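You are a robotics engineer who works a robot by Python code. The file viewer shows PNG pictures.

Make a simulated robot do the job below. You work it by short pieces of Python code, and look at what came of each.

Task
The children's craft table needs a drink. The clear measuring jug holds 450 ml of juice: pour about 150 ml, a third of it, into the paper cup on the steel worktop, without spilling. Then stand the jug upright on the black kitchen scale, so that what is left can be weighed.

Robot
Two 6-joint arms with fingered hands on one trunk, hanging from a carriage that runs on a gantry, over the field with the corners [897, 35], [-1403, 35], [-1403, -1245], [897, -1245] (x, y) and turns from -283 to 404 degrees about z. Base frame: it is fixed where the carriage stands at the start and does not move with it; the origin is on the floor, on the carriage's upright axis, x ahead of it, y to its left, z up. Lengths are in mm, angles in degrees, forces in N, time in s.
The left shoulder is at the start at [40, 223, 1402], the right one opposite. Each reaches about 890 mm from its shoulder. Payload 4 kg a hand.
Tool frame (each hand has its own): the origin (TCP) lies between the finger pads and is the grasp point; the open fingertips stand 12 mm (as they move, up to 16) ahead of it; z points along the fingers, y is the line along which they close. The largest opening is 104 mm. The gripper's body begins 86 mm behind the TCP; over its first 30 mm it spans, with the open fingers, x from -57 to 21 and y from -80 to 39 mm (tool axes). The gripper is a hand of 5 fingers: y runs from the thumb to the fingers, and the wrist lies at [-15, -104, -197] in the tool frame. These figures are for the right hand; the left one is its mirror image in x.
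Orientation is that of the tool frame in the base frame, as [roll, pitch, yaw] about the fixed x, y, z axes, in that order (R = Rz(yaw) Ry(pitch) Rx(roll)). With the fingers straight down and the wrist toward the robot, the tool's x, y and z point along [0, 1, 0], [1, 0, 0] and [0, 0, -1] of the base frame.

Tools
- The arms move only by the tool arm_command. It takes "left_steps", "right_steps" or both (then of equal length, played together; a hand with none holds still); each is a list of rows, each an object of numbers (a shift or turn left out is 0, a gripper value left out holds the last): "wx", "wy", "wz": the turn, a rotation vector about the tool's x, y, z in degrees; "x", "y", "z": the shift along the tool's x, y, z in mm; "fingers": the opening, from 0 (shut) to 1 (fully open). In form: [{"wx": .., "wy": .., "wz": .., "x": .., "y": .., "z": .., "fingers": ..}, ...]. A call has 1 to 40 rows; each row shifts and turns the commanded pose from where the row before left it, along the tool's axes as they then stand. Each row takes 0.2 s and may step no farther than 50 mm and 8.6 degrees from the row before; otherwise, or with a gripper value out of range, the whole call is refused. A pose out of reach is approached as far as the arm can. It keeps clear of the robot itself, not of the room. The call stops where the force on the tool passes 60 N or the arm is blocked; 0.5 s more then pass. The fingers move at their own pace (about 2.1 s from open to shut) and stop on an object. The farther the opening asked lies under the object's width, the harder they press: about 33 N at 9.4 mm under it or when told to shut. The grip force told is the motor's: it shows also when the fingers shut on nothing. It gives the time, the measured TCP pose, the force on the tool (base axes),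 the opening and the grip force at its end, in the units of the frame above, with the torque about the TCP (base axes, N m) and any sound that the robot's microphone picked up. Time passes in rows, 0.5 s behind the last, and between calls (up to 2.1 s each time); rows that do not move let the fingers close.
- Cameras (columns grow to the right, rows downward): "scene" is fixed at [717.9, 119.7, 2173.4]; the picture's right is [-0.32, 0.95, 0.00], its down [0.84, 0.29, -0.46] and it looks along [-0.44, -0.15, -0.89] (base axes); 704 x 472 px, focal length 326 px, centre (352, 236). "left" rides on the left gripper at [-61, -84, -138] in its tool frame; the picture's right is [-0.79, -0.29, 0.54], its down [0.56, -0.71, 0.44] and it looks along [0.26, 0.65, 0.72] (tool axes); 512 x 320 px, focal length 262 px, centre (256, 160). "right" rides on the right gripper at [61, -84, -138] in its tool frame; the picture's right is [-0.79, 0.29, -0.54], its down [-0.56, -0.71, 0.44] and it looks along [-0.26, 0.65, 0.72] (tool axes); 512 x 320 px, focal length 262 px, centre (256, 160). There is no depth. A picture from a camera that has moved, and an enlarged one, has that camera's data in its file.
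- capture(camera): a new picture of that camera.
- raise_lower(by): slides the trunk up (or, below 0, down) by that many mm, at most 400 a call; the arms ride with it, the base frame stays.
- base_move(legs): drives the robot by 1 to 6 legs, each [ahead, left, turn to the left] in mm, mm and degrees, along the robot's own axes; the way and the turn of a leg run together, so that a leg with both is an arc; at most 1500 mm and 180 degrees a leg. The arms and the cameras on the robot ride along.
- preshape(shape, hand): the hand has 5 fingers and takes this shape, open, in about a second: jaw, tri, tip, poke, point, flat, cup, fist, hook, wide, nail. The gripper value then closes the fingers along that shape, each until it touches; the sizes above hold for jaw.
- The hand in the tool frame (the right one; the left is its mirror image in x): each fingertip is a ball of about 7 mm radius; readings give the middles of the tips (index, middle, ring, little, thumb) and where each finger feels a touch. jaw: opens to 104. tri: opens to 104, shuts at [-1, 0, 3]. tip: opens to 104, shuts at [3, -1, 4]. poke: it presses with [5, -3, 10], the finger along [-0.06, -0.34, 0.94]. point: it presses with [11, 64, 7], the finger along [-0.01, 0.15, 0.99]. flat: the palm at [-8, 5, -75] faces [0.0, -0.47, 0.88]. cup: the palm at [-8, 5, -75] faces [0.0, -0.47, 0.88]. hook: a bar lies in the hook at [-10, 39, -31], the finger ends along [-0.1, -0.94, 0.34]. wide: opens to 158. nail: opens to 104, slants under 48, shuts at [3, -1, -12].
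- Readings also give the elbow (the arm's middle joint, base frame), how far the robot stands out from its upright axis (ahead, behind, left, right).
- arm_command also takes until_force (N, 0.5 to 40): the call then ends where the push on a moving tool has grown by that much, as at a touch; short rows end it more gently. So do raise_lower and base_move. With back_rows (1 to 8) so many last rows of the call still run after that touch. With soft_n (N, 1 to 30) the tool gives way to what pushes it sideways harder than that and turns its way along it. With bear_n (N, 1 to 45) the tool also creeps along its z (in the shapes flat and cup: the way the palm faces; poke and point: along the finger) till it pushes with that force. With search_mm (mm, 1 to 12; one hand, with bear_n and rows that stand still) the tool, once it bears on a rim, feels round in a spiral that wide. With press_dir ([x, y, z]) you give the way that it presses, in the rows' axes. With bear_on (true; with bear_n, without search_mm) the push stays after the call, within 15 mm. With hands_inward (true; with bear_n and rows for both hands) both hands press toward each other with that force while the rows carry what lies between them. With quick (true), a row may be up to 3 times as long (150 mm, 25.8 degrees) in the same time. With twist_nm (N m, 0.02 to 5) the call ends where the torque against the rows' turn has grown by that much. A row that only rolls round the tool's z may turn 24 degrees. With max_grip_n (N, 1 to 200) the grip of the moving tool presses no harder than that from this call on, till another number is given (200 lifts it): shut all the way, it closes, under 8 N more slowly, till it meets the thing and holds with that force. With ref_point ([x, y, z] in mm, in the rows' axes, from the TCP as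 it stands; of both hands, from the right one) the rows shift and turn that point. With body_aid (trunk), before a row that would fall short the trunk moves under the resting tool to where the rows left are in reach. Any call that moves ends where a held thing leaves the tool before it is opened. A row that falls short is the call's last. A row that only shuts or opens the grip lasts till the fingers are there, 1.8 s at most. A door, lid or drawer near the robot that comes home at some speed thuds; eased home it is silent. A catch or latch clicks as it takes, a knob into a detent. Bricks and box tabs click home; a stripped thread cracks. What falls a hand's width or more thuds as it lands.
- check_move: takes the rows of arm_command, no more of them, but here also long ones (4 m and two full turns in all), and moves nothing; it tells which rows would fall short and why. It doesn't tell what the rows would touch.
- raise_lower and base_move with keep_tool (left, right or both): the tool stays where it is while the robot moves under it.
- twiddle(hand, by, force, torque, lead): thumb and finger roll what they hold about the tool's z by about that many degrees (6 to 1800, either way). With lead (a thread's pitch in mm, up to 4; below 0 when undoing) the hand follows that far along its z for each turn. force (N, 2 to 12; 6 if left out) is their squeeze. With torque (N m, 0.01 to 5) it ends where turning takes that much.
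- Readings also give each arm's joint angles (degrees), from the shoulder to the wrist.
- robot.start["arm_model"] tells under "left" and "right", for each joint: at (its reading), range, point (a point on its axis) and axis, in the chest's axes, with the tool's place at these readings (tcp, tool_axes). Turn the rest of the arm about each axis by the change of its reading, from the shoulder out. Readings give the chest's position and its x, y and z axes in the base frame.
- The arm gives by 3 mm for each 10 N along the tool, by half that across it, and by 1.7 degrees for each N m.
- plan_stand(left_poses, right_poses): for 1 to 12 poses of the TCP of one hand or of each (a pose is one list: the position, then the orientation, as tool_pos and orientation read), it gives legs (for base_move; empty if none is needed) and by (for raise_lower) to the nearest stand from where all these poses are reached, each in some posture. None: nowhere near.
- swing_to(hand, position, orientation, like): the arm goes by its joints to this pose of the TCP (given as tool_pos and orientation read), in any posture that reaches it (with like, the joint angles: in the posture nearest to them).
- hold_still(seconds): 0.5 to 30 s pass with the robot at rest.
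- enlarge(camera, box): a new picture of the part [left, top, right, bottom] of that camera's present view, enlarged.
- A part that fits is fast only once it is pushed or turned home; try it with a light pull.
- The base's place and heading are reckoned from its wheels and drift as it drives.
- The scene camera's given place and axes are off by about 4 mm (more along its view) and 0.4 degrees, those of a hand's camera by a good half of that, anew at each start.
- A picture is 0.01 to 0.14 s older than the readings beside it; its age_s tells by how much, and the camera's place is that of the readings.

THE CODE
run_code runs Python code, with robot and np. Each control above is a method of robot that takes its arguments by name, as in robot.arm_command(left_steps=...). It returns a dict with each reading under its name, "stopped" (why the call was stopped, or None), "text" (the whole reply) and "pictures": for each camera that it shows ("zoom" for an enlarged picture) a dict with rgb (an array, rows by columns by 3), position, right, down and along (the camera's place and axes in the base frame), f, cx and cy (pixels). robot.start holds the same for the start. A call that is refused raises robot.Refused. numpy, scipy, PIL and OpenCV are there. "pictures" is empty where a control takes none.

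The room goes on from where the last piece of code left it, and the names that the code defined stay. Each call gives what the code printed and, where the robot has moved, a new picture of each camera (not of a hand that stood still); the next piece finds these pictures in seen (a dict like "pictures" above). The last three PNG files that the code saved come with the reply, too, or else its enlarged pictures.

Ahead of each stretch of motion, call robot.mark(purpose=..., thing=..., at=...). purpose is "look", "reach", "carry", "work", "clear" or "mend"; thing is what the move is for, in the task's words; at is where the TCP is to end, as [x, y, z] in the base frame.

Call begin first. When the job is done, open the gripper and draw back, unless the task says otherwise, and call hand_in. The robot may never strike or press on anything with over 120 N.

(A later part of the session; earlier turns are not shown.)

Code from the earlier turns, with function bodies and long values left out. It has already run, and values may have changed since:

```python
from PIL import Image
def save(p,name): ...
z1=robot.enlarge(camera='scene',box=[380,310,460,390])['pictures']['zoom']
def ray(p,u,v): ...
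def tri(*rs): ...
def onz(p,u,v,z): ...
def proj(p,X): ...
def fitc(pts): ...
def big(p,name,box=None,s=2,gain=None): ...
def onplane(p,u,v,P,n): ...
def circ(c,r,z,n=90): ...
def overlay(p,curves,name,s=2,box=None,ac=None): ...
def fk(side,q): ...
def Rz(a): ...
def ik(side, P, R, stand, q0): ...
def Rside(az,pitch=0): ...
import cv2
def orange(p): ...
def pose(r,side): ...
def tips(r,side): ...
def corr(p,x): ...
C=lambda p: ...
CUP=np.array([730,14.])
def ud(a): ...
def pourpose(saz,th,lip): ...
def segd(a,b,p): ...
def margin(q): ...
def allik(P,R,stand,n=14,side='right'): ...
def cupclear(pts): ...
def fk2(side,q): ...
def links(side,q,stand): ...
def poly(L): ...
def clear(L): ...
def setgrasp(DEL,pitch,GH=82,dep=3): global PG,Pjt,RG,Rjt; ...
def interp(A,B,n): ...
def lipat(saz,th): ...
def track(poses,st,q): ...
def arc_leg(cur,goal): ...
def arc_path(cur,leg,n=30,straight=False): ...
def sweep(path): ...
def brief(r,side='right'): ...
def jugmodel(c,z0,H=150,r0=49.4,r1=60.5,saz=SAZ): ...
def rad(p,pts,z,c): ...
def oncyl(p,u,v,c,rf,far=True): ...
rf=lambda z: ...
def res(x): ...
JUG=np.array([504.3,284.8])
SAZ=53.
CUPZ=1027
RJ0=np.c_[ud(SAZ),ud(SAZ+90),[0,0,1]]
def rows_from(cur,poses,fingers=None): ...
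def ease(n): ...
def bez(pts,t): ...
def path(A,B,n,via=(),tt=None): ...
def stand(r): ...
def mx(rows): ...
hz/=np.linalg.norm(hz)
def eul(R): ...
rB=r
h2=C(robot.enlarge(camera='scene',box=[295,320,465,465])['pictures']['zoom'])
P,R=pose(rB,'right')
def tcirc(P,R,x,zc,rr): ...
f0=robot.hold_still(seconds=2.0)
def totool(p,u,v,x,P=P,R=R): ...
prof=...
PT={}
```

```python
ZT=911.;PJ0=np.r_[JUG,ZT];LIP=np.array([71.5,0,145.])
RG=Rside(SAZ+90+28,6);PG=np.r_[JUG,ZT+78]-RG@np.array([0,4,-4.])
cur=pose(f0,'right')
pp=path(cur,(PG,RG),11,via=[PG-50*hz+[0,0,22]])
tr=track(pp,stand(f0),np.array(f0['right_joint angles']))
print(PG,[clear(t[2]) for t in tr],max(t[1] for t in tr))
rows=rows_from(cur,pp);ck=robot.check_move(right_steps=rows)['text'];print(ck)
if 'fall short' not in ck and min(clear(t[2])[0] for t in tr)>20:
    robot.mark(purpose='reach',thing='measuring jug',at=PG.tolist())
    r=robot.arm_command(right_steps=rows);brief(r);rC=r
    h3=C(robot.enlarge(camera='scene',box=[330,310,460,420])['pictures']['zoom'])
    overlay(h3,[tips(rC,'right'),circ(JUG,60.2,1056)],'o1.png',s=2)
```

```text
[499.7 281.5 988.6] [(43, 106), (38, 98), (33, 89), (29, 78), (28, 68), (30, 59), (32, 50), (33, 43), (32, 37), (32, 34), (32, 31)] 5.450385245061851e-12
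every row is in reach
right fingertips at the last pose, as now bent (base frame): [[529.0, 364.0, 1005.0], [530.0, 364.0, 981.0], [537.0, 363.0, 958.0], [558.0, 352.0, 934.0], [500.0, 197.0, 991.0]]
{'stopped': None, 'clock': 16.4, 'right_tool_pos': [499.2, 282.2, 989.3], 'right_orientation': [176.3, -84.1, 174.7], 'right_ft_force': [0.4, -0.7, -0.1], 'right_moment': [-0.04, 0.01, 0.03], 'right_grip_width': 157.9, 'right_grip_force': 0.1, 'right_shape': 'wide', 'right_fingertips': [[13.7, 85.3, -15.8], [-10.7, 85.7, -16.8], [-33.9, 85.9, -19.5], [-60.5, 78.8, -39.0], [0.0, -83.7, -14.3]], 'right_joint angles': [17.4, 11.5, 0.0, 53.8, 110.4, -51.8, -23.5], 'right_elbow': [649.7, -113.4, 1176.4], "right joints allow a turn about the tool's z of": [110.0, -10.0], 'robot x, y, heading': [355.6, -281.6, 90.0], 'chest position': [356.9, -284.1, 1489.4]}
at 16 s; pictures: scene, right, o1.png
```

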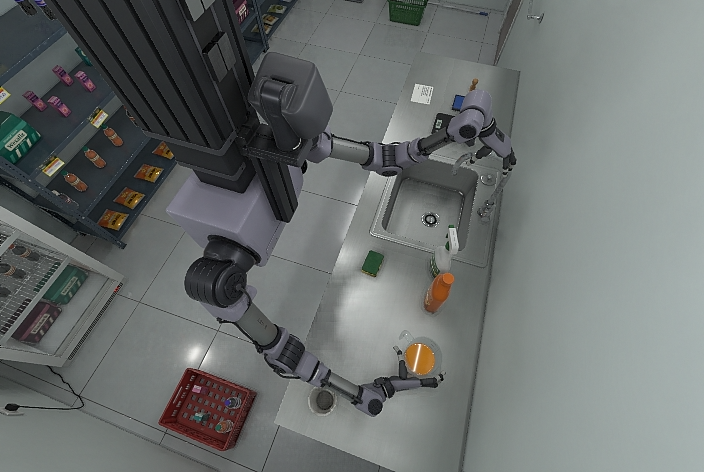

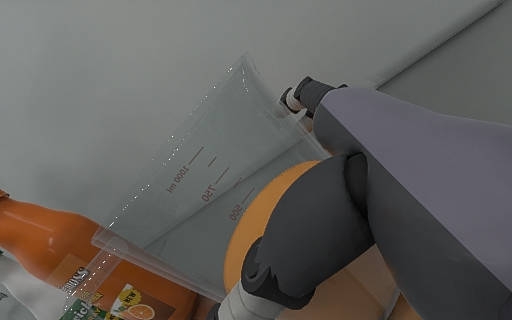

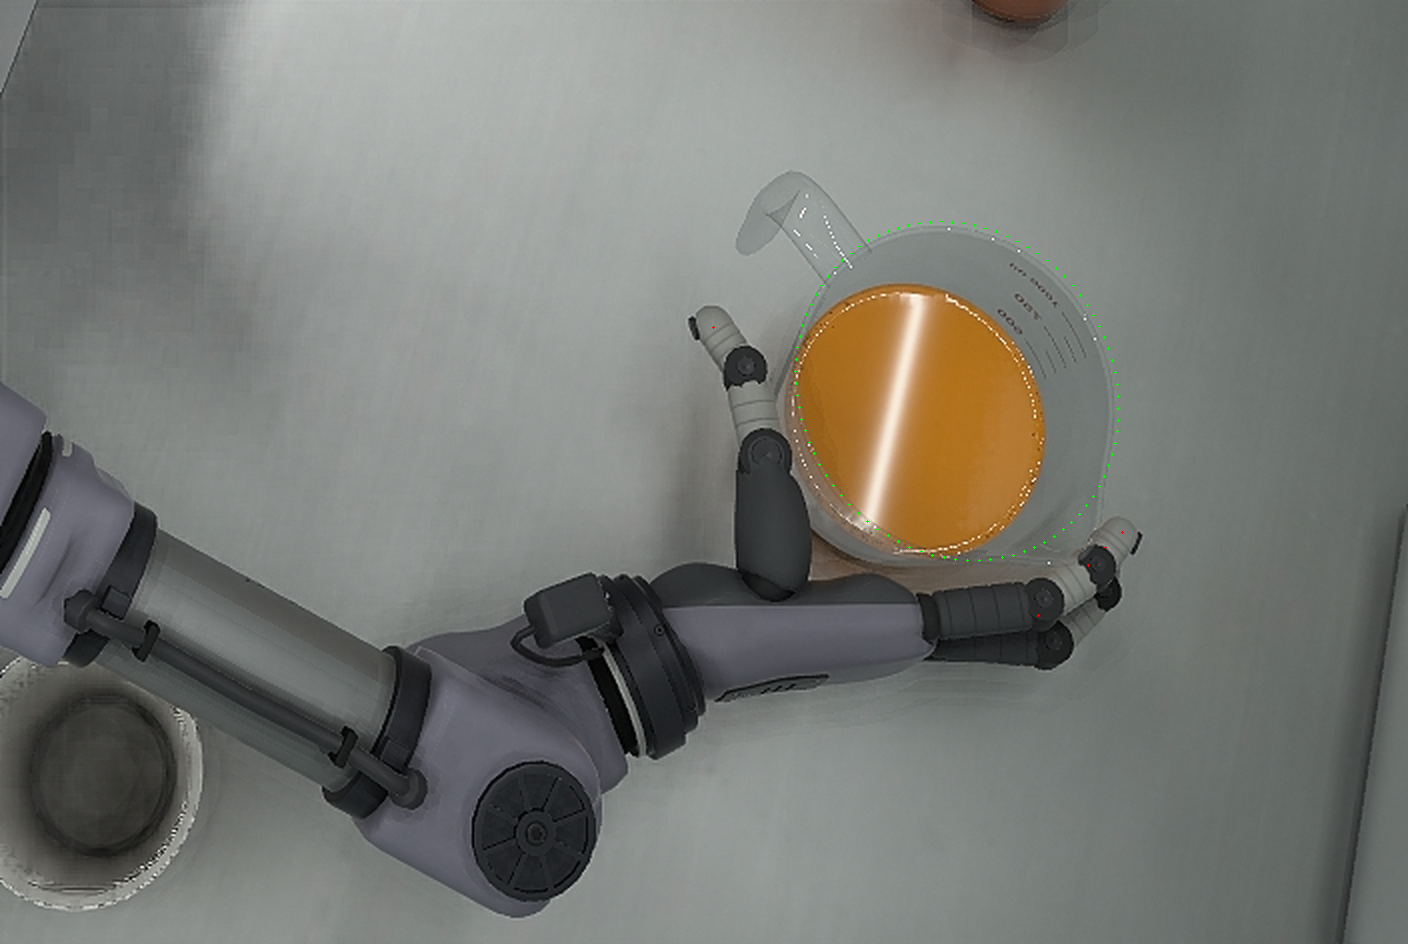

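```python
j3=robot.capture(camera='right')['pictures']['right']
r=robot.arm_command(right_steps=[{'fingers':0.0}]);print(r['text']);rD=r
h4=C(robot.enlarge(camera='scene',box=[370,320,460,400])['pictures']['zoom'])
overlay(h4,[tips(rD,'right'),circ(JUG,60.2,1056)],'o1.png',s=2)
j4=robot.capture(camera='right')['pictures']['right']
overlay(j4,jugmodel(JUG,ZT,H=145,r0=50.3,r1=60.2,saz=SAZ),'o2.png',s=3,ac=0.2)
```

```text
clock: 17.7
left_tool_pos: [-65.8, 309.4, 1336.5]
left_orientation: [180.0, -0.1, 179.9]
left_ft_force: [0.6, -0.2, 0.3]
left_mean force: [0.06, -0.26, -0.11]
left_moment: [-0.01, 0.0, 0.01]
left_grip_width: 103.6
left_grip_force: 0.0
left_shape: jaw
left_fingertips: [[-11.5, 58.5, 3.0], [10.2, 59.3, 4.0], [30.9, 59.3, 0.1], [54.8, 54.6, -17.7], [-0.4, -59.2, 2.4]]
left_joint angles: [45.7, 28.1, 0.0, 98.7, 29.0, -106.4, 4.3]
left_elbow: [-28.6, -6.7, 1299.1]
right_tool_pos: [499.7, 282.3, 989.5]
right_orientation: [176.3, -84.1, 174.7]
right_ft_force: [0.7, 0.0, 0.3]
right_mean force: [0.28, 0.05, -0.12]
right_moment: [-0.03, 0.0, 0.0]
right_grip_width: 141.1
right_grip_force: 0.2
right_shape: wide
right_fingertips: [[13.2, 78.3, -9.7], [-9.5, 69.5, -1.1], [-32.5, 68.9, -6.3], [-56.8, 62.7, -23.6], [-0.2, -81.8, -11.5]]
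right_touch: [[15.3, 60.9, -35.7], -, -, -, -]
right_joint angles: [17.5, 11.5, 0.0, 53.7, 110.4, -51.8, -23.5]
right_elbow: [649.7, -113.4, 1176.4]
right joints allow a turn about the tool's z of: [110.0, -10.0]
trunk travel left (down, up): [-663.0, 137.0]
robot x, y, heading: [355.6, -281.6, 90.0]
stands out: [668.0, 94.0, 487.0, 384.0]
chest position: [356.9, -284.1, 1489.4]
chest axes: [[0.0026, 1.0, 0.0], [-1.0, 0.0026, -0.0001], [-0.0001, 0.0, 1.0]]
at 18 s; pictures: scene, right, o1.png, o2.png
```

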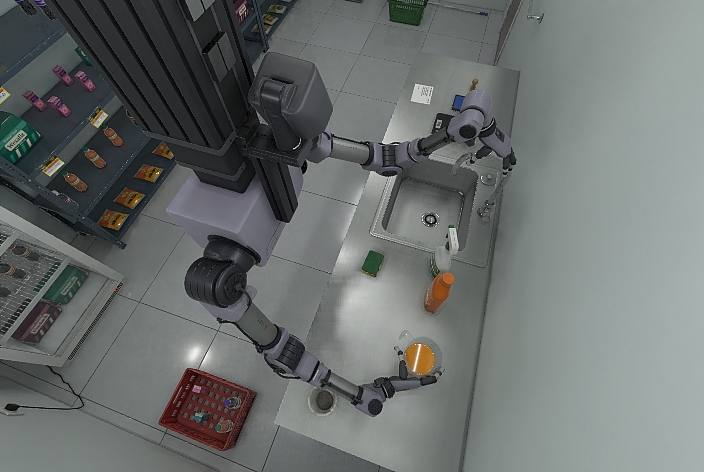

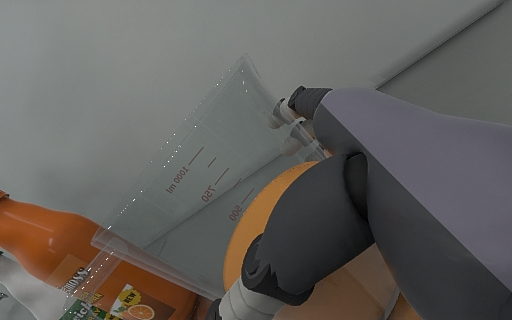

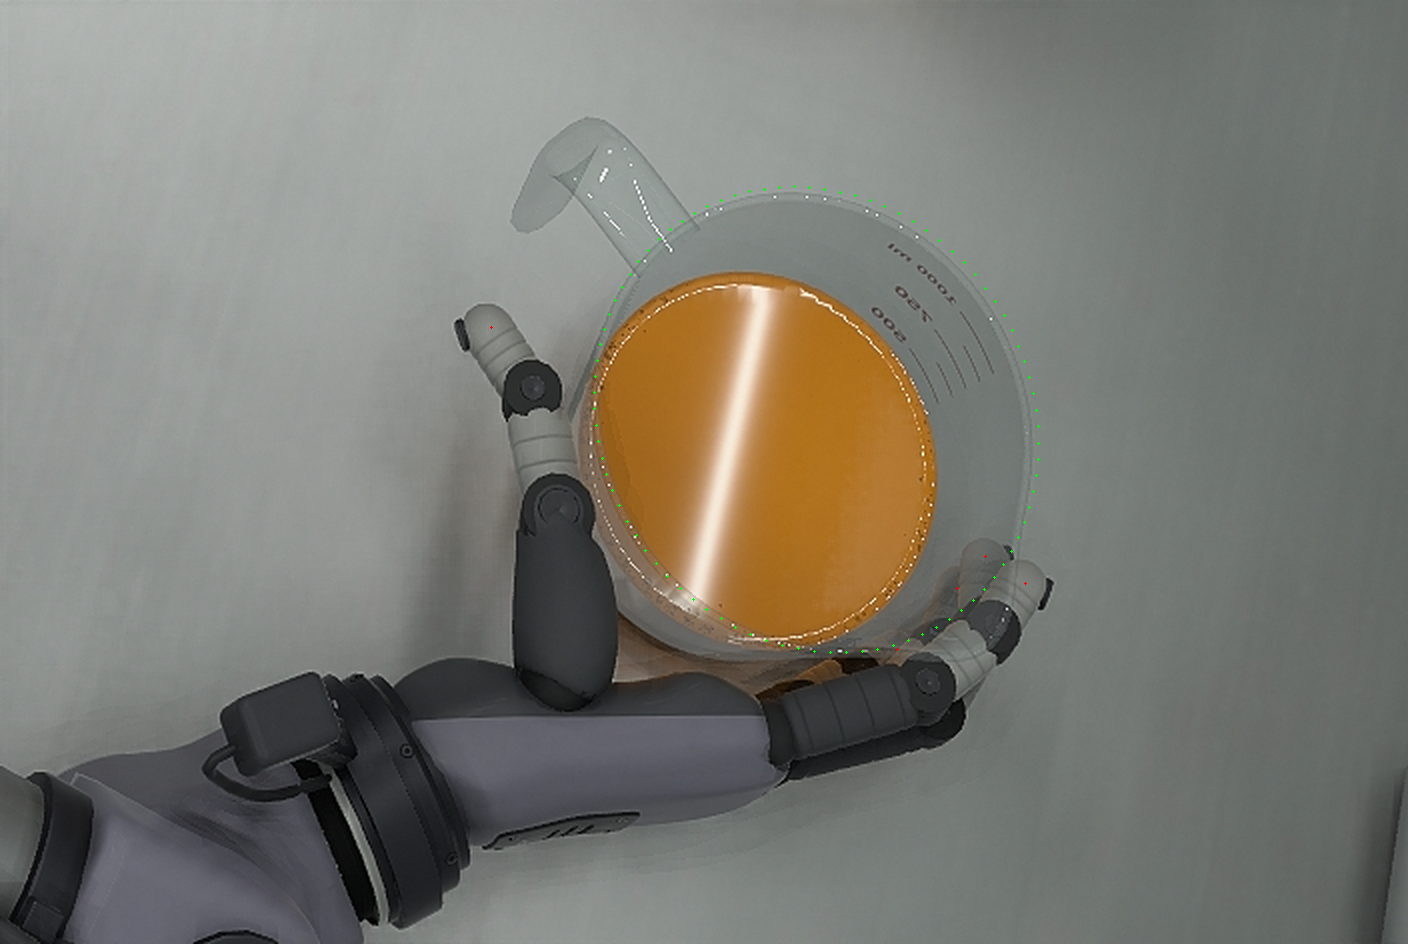

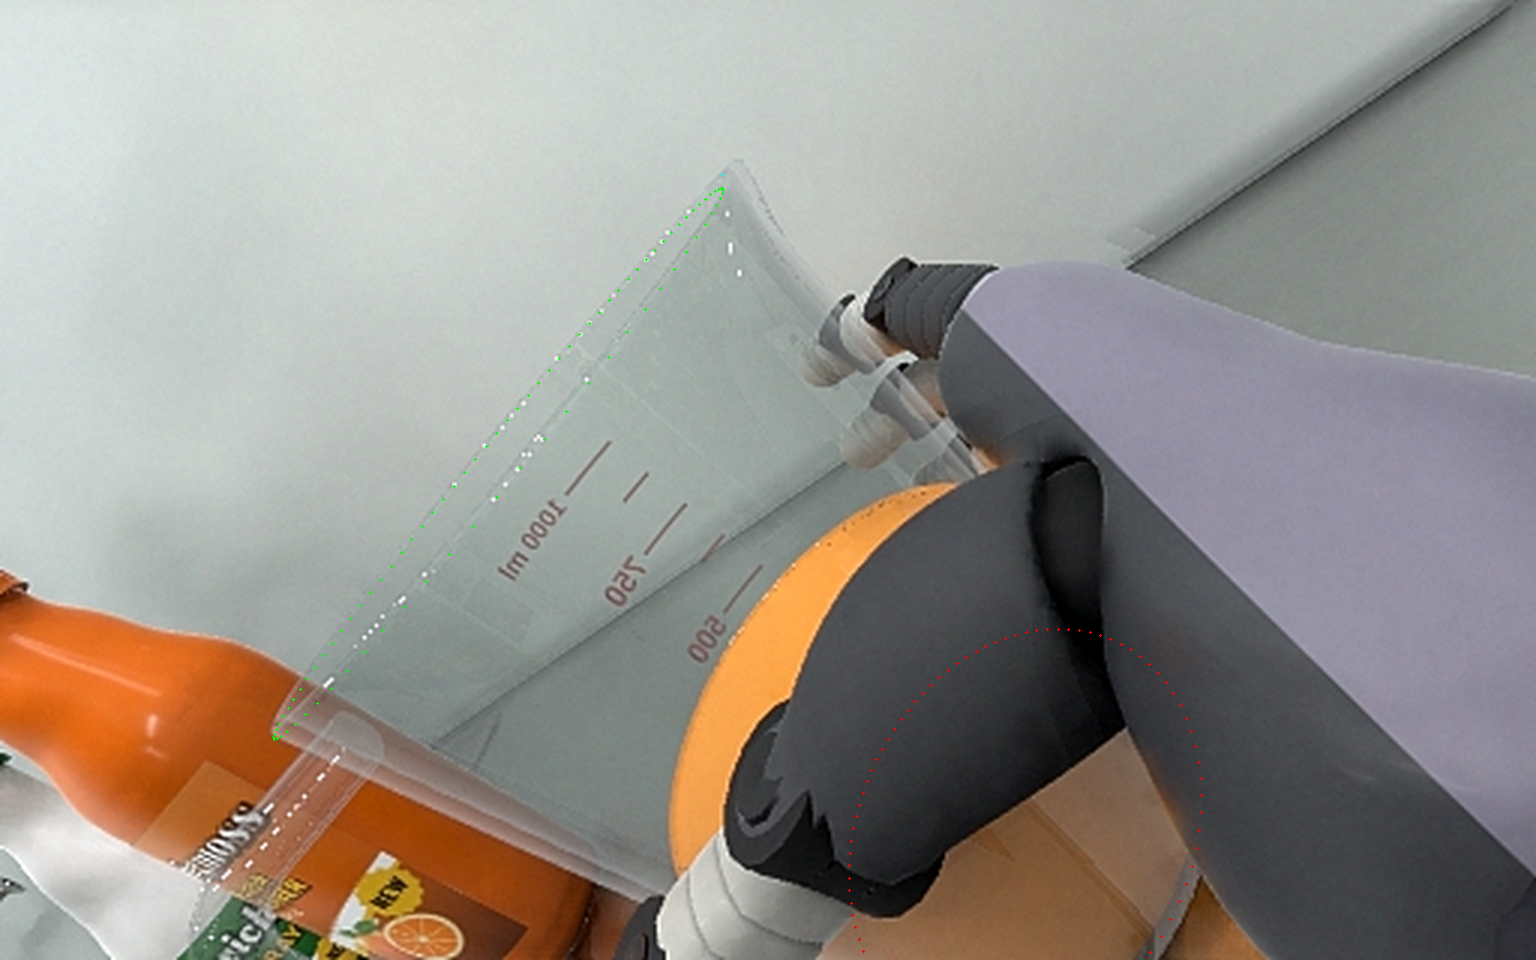

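```python
r=robot.hold_still(seconds=1.0);brief(r);rD=r
h4=C(robot.enlarge(camera='scene',box=[370,320,460,400])['pictures']['zoom'])
overlay(h4,[tips(rD,'right'),circ(JUG,60.2,1056)],'o1.png',s=2)
j4=robot.capture(camera='right')['pictures']['right']
overlay(j4,jugmodel(JUG,ZT,H=145,r0=50.3,r1=60.2,saz=SAZ),'o2.png',s=3,ac=0.2)
```

```text
{'stopped': None, 'clock': 18.7, 'right_tool_pos': [501.6, 283.5, 989.2], 'right_orientation': [175.3, -84.1, 175.7], 'right_ft_force': [1.8, -0.2, 0.4], 'right_mean force': [1.02, 0.69, -0.18], 'right_moment': [-0.09, 0.02, -0.01], 'right_grip_width': 128.9, 'right_grip_force': 32.6, 'right_shape': 'wide', 'right_fingertips': [[12.3, 67.6, -5.7], [-10.0, 60.0, 3.2], [-31.6, 62.6, -2.2], [-55.3, 57.8, -20.3], [-0.7, -67.5, -2.2]], 'right_touch': [[14.8, 59.0, -32.0], [-10.0, 55.2, 1.5], None, [-51.7, 41.8, -29.6], [2.5, -46.4, -33.1]], 'right_joint angles': [17.5, 11.6, 0.0, 53.7, 110.5, -51.8, -23.7], 'right_elbow': [649.7, -113.4, 1176.4], 'robot x, y, heading': [355.6, -281.6, 90.0], 'chest position': [357.1, -284.0, 1489.4]}
at 19 s; pictures: scene, right, o1.png, o2.png
```

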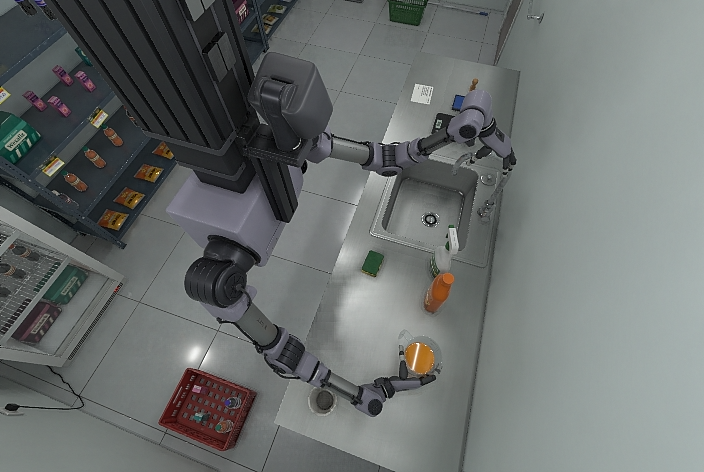

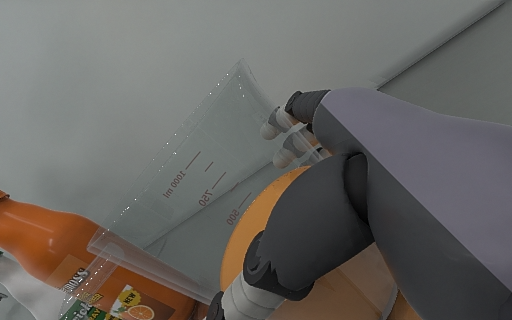

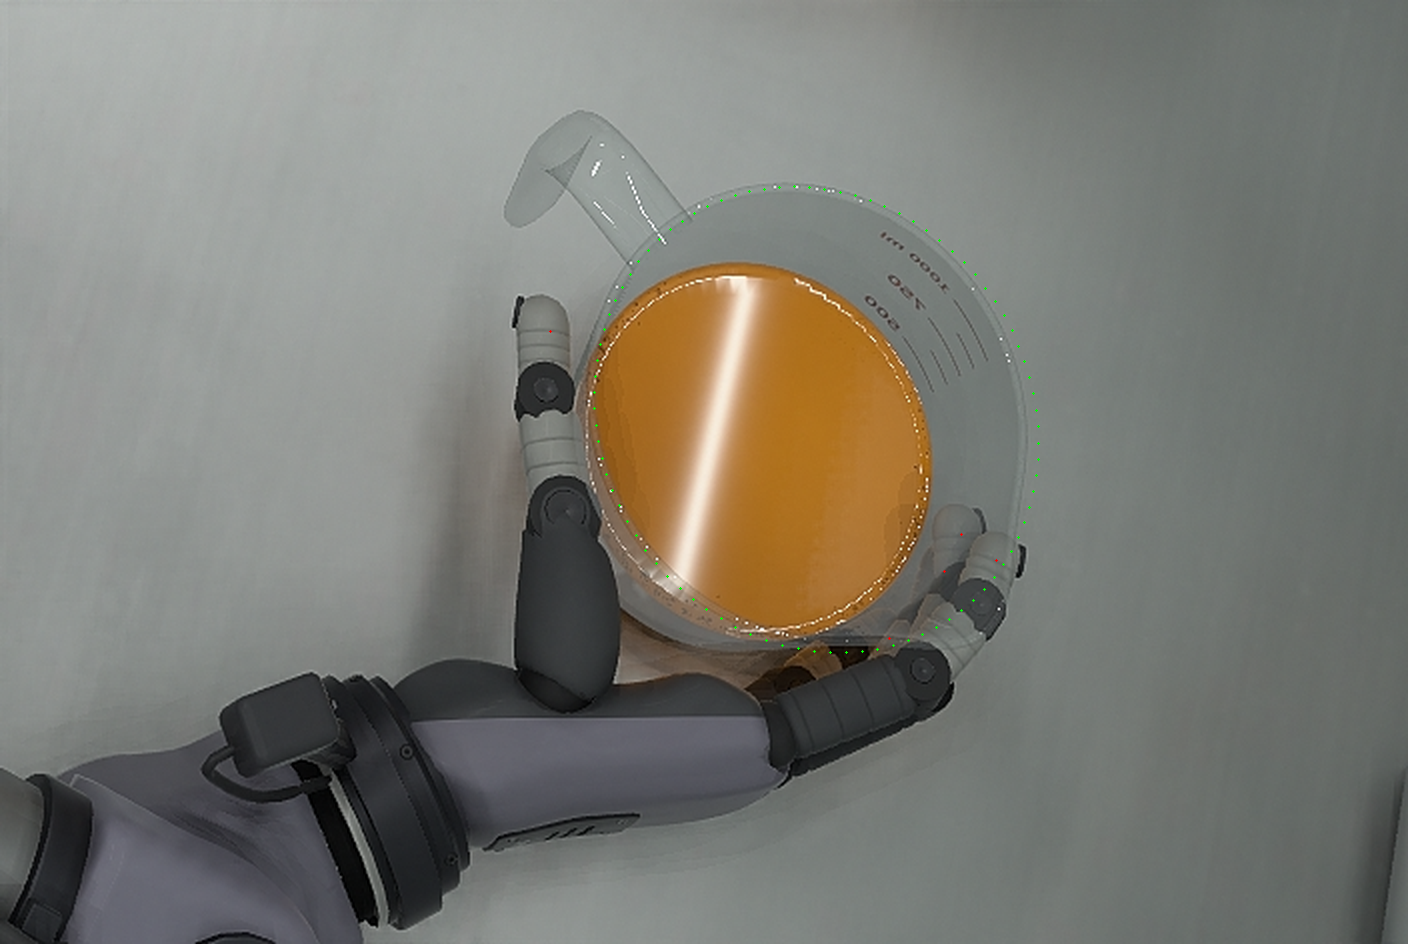

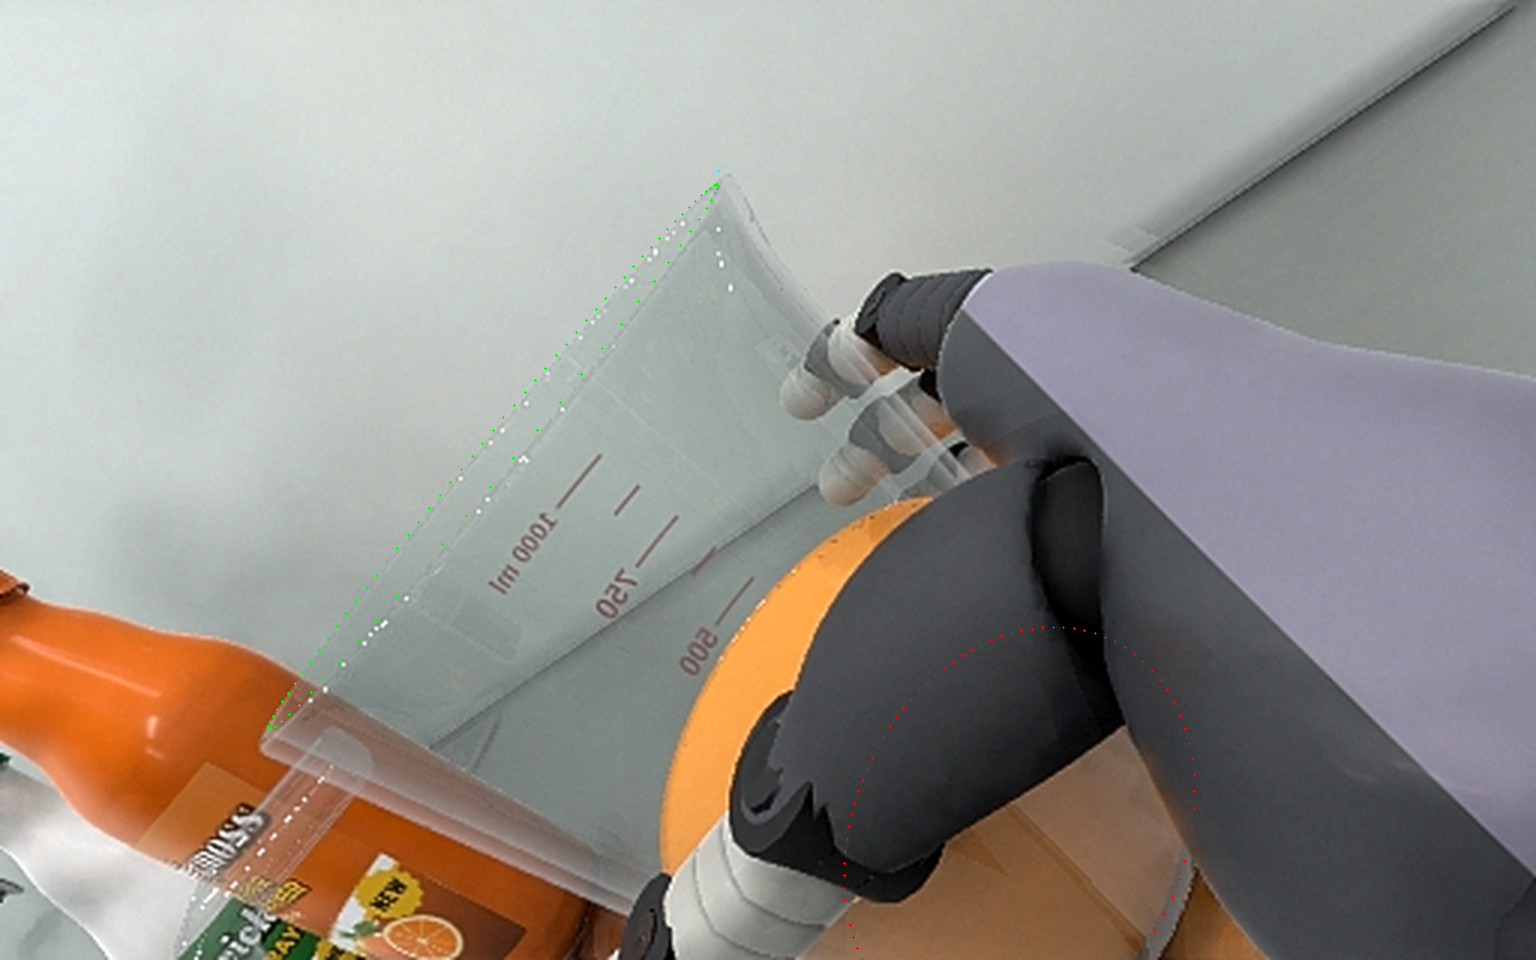

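```python
cur=pose(rD,'right')
robot.mark(purpose='carry',thing='measuring jug',at=[665,-55,1110])
pp=path(cur,(cur[0]+[0,0,20],cur[1]),5)
r=robot.arm_command(right_steps=rows_from(cur,pp));brief(r)
j5=robot.capture(camera='right')['pictures']['right']
r=robot.hold_still(seconds=3.0);brief(r);rE=r
j6=robot.capture(camera='right')['pictures']['right']
def blend(ps,name,s=3):
    g=[cv2.cvtColor(p['rgb'],cv2.COLOR_RGB2GRAY).astype(float) for p in ps]
    g=[np.clip(128+5*(a-cv2.GaussianBlur(a,(0,0),4)),0,255) for a in g]
    im=np.dstack([g[0],g[1],g[-1]]).astype('uint8');Image.fromarray(im).resize((im.shape[1]*s,im.shape[0]*s),Image.LANCZOS).save(name)
blend([j4,j5,j6],'o1.png')
```

```text
{'stopped': None, 'clock': 20.2, 'right_tool_pos': [501.6, 281.6, 1007.4], 'right_orientation': [175.4, -84.0, 175.6], 'right_ft_force': [-0.5, 0.2, -6.9], 'right_moment': [0.05, -0.03, -0.01], 'right_grip_width': 111.1, 'right_grip_force': 33.2, 'right_shape': 'wide', 'right_fingertips': [[11.3, 61.1, -1.8], [-10.3, 55.9, 4.3], [-30.7, 55.7, 1.0], [-53.8, 52.4, -17.4], [-1.3, -65.4, -1.4]], 'right_touch': [[12.9, 55.2, -22.5], [-9.3, 51.9, 3.7], [-30.7, 50.7, -3.1], [-52.7, 45.9, -21.1], [1.2, -52.1, -21.4]], 'right_joint angles': [14.5, 11.8, 0.0, 62.3, 106.6, -49.6, -16.9], 'right_elbow': [650.4, -131.2, 1170.4], "right joints allow a turn about the tool's z of": [120.0, -20.0], 'robot x, y, heading': [355.6, -281.6, 90.0], 'chest position': [356.8, -284.4, 1489.4]}
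{'stopped': None, 'clock': 23.9, 'right_tool_pos': [501.6, 281.7, 1007.5], 'right_orientation': [175.4, -84.0, 175.6], 'right_ft_force': [0.7, 0.8, -6.3], 'right_mean force': [-0.01, -0.16, -6.08], 'right_moment': [-0.02, -0.03, 0.03], 'right_grip_width': 103.4, 'right_grip_force': 32.7, 'right_shape': 'wide', 'right_fingertips': [[11.9, 64.2, -1.6], [-10.0, 56.9, 4.8], [-30.8, 56.1, 1.6], [-53.8, 52.4, -17.4], [1.0, -62.4, -0.4]], 'right_touch': [[12.7, 56.5, -24.2], [-10.7, 53.6, 4.6], [-29.3, 51.6, -0.9], [-53.5, 45.4, -21.3], [2.1, -55.0, -11.6]], 'right_joint angles': [14.5, 11.8, 0.0, 62.2, 106.7, -49.7, -16.9], 'right_elbow': [650.4, -131.2, 1170.4], 'robot x, y, heading': [355.6, -281.6, 90.0], 'chest position': [356.8, -284.4, 1489.4]}
at 24 s; pictures: scene, right, o1.png
```

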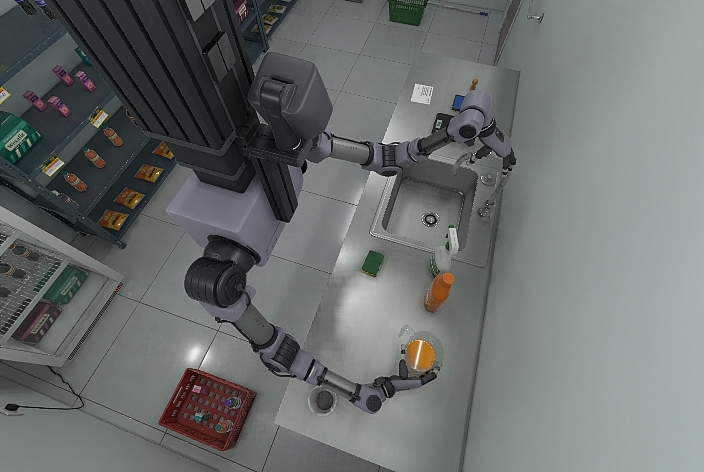

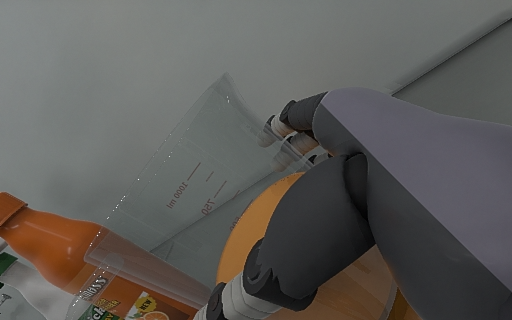

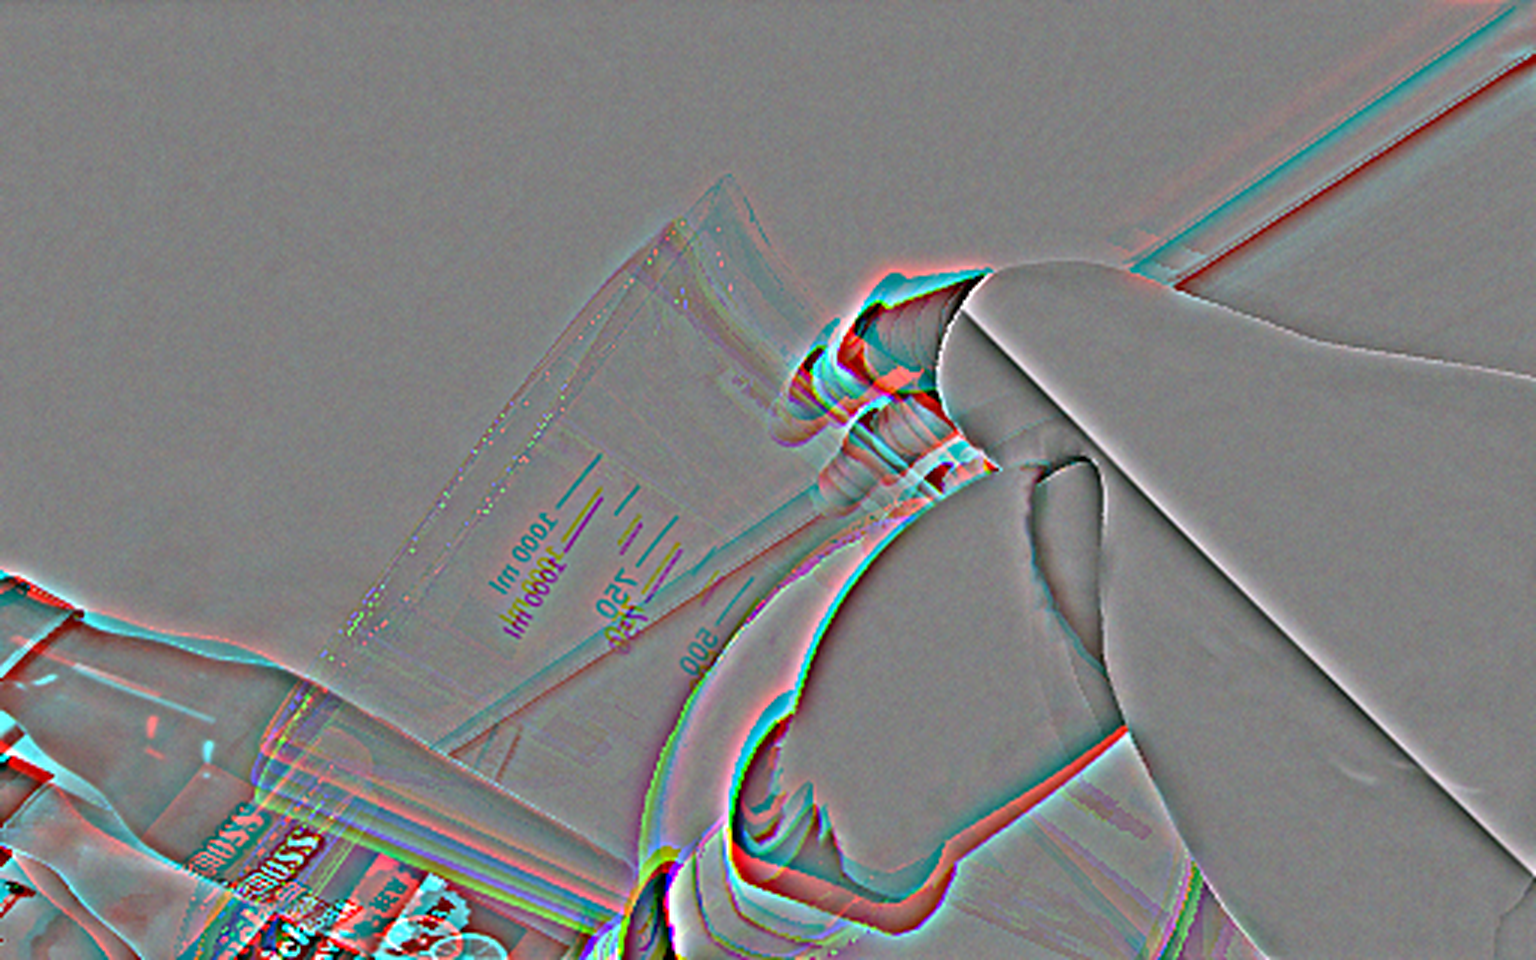

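```python
r=robot.hold_still(seconds=2.0);brief(r);rE=r
j7=robot.capture(camera='right')['pictures']['right']
blend([j5,j6,j7],'o1.png')
h5=C(robot.enlarge(camera='scene',box=[370,315,460,395])['pictures']['zoom'])
overlay(h5,[tips(rE,'right')],'o2.png',s=2)
overlay(j7,[],'o3.png',s=3,ac=0.2)
```

```text
{'stopped': None, 'clock': 25.9, 'right_tool_pos': [501.6, 281.7, 1007.4], 'right_orientation': [176.4, -84.0, 174.7], 'right_ft_force': [0.7, 0.3, -6.5], 'right_mean force': [-0.07, 0.02, -6.2], 'right_moment': [0.02, -0.03, 0.03], 'right_grip_width': 104.0, 'right_grip_force': 33.0, 'right_shape': 'wide', 'right_fingertips': [[11.7, 64.4, -1.4], [-9.2, 58.7, 5.5], [-31.0, 57.2, 1.0], [-53.8, 52.4, -17.4], [-0.1, -61.5, -0.6]], 'right_touch': [[12.3, 55.9, -23.5], [-9.9, 54.0, 3.9], [-29.7, 53.5, -0.4], [-52.8, 46.0, -21.3], [1.0, -54.2, -12.1]], 'right_joint angles': [14.5, 11.8, 0.0, 62.2, 106.7, -49.7, -16.9], 'right_elbow': [650.4, -131.2, 1170.4], 'robot x, y, heading': [355.6, -281.6, 90.0], 'chest position': [356.8, -284.4, 1489.4]}
at 26 s; pictures: scene, o1.png, o2.png, o3.png
```

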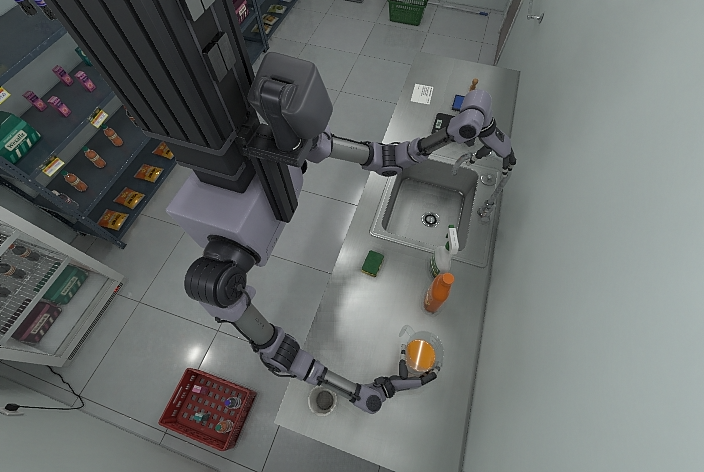

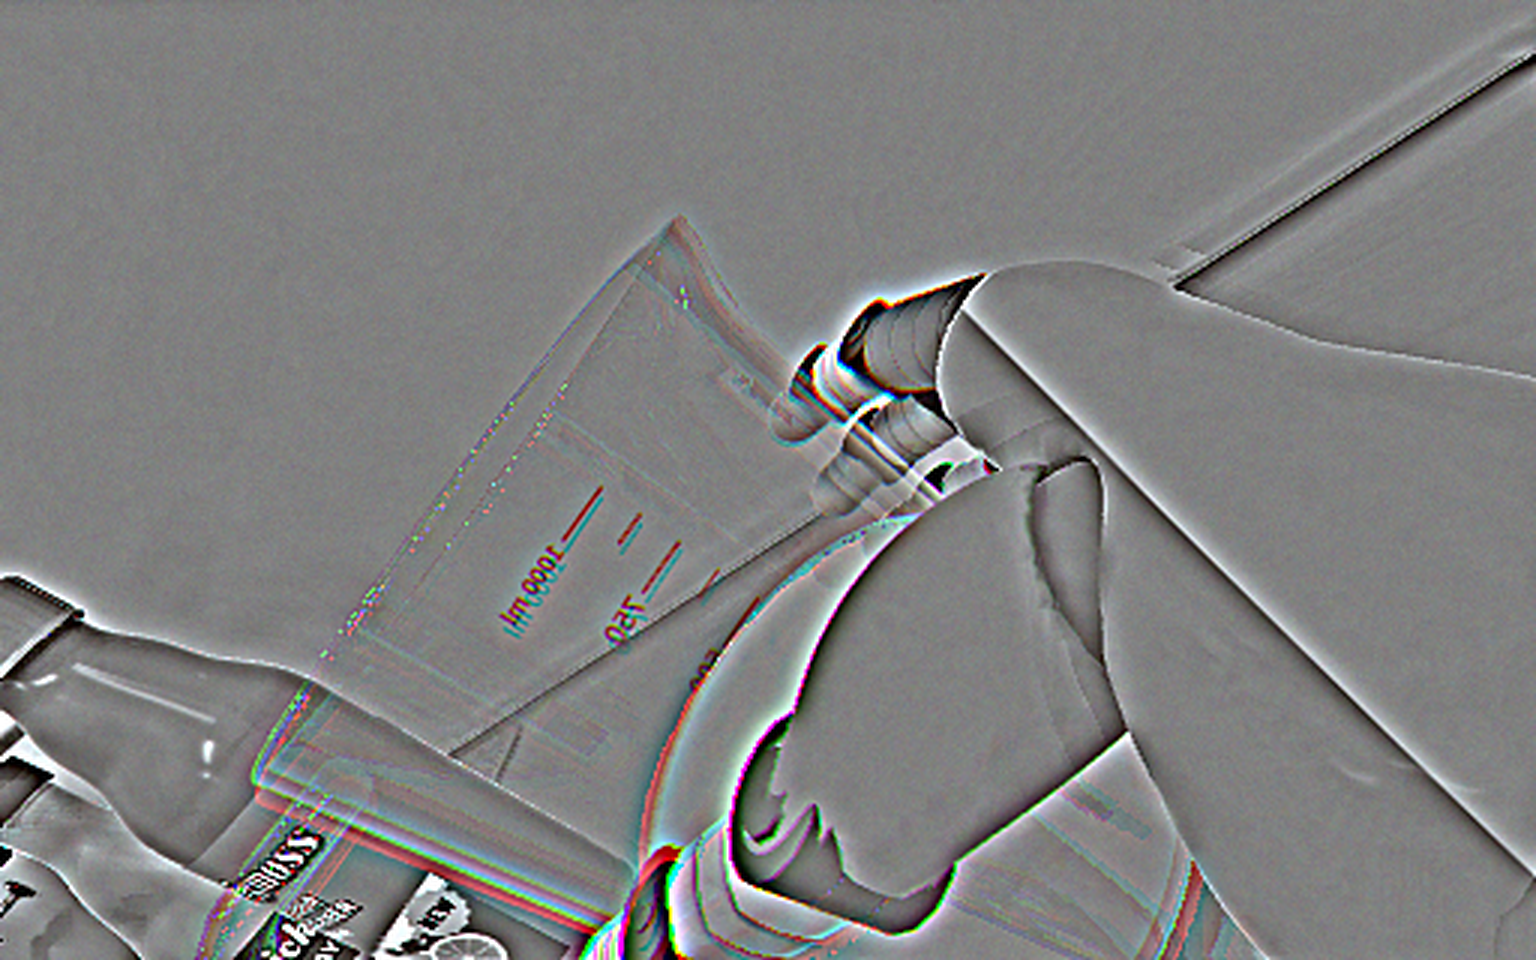

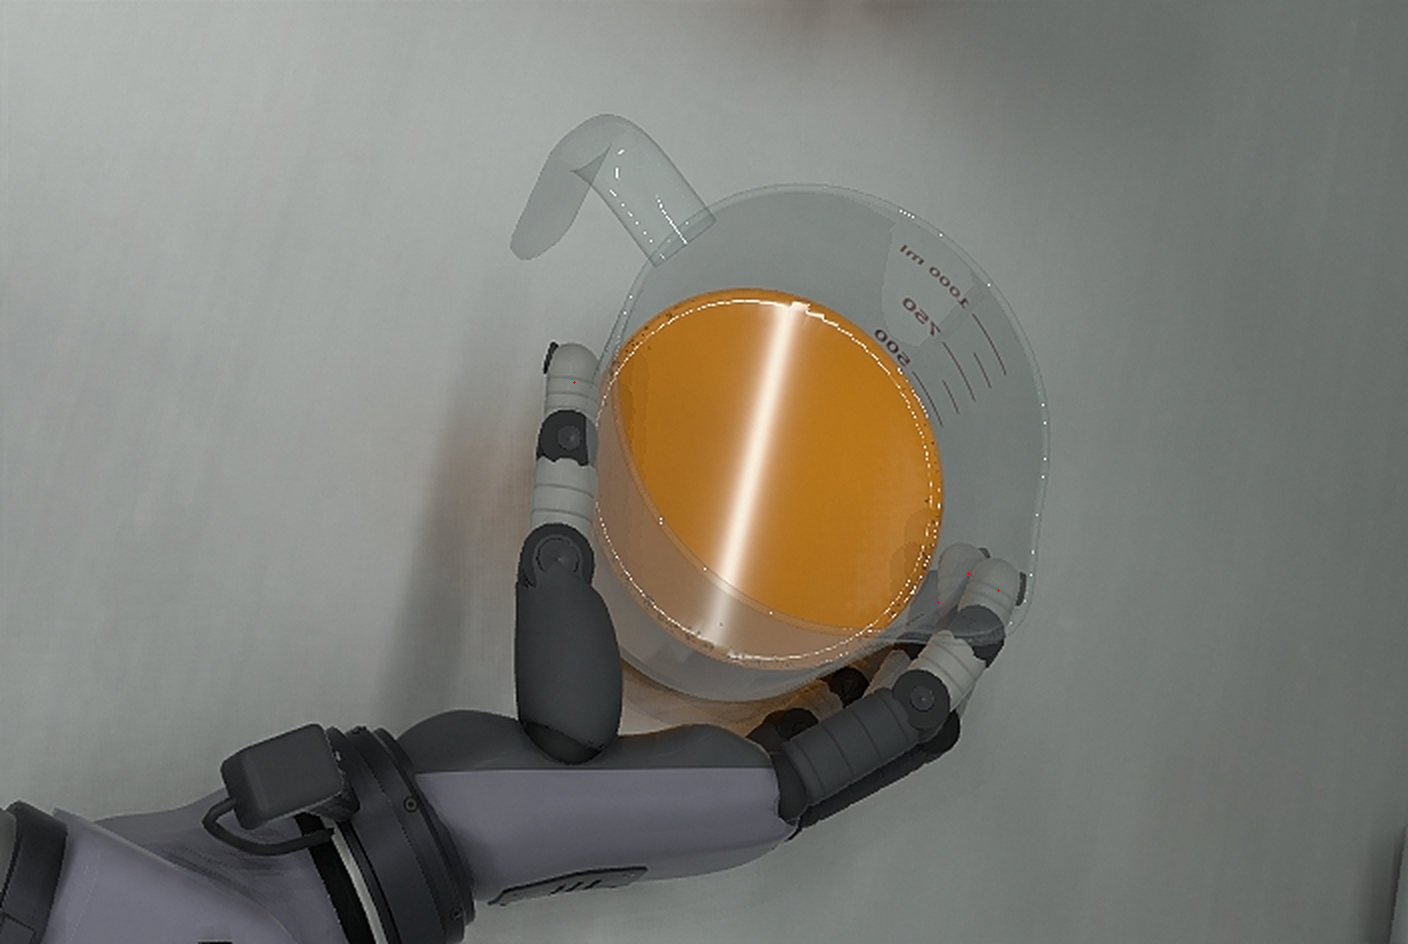

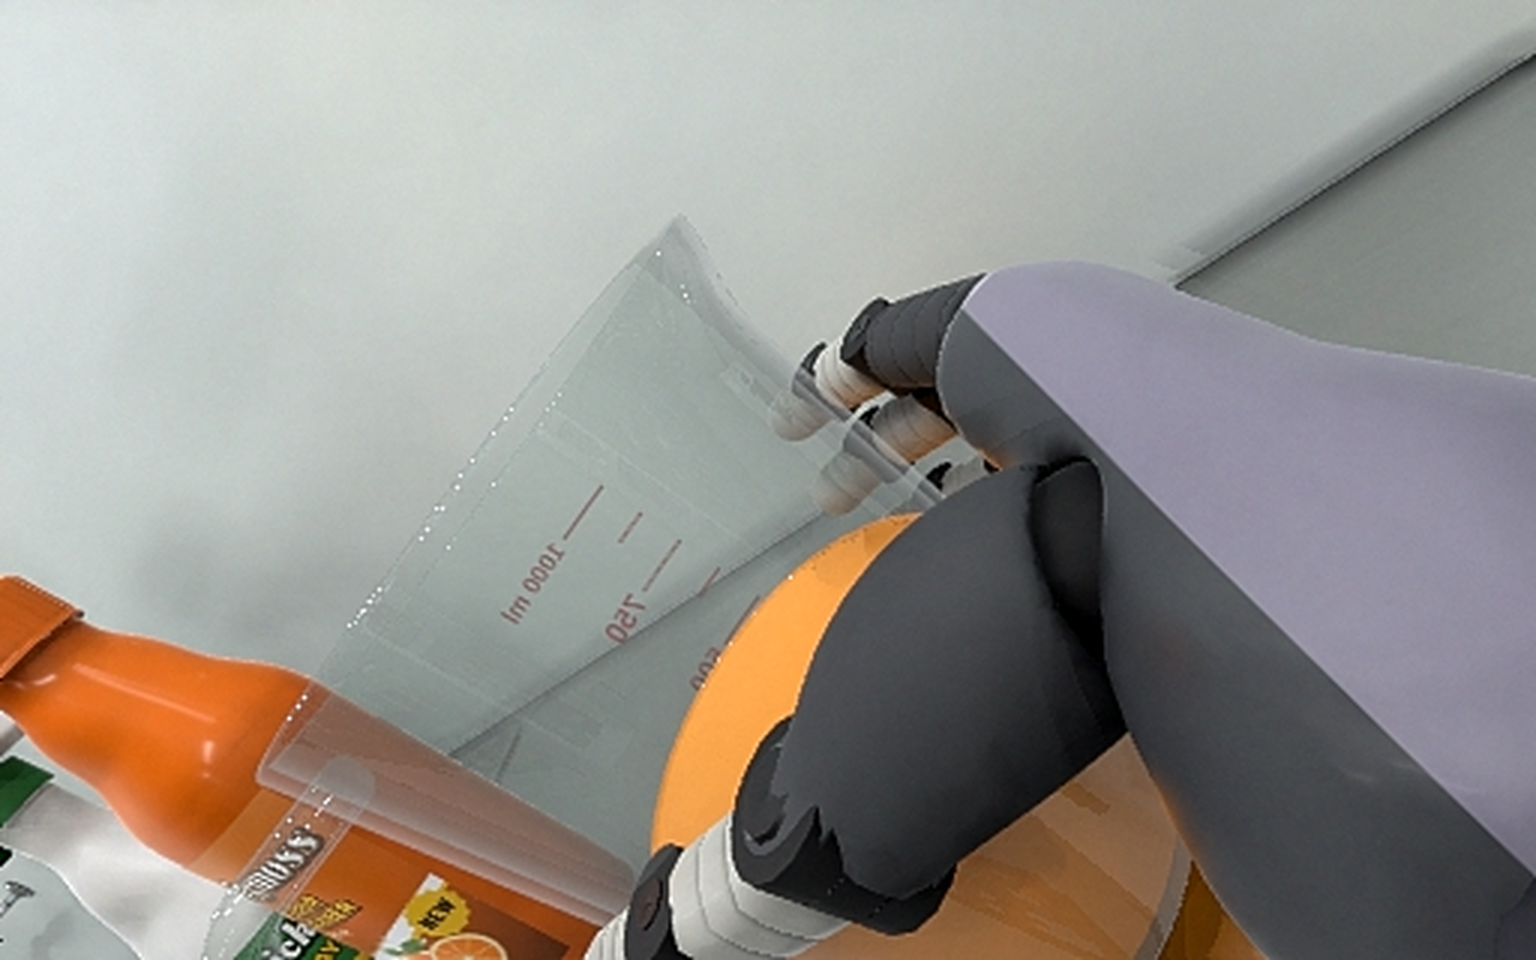

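```python
tR0=np.array([(610,441),(567,495),(648,472),(625,501),(686,504),(645,554),(724,535),(702,562),(762,566),(724,613)])/3
tS0=np.array([(993,373),(961,311),(980,381),(963,345),(966,389),(935,329),(951,396),(937,363),(938,404),(909,349)])/2
TK=[]
for a,b in zip(tR0,tS0):
    X,e=tri(ray(j3,*a),ray(h4,*b));TK.append(RJ0.T@(X-PJ0));print(TK[-1],round(np.linalg.norm(TK[-1][:2]),1),e)
TK=np.array(TK)
X,e=tri(ray(j3,738/3,159/3),ray(C(z1),200+805/3,90+878/3));SP=RJ0.T@(X-PJ0);print('spout',SP,e)
HR=[RJ0.T@(onz(h4,u/2,v/2,1047)-PJ0) for u,v in [(700,228),(640,276)]];print(HR)
```

```text
[ 20.4  53.3 121.7] 57.1 [0.4, 0.4]
[  2.7  57.2 121.4] 57.3 [0.4, 0.4]
[ 20.2  52.6 108.7] 56.4 [0.3, 0.3]
[ 10.3  55.2 108.5] 56.2 [0.5, 0.5]
[19.6 51.7 95.1] 55.3 [0.2, 0.2]
[ 2.4 55.4 95.3] 55.4 [0.3, 0.3]
[19.1 50.7 81.3] 54.2 [0.3, 0.3]
[ 9.9 53.5 81.1] 54.4 [0.2, 0.2]
[18.7 50.1 66.8] 53.5 [0.2, 0.2]
[ 2.2 53.2 67.1] 53.3 [0.1, 0.1]
spout [ 73.6   0.1 144.5] [1.7, 1.7]
[array([-56.3,   7.8, 136. ]), array([-55.8, -14.4, 136. ])]
at 26 s; pictures: none, as the robot has not moved
```

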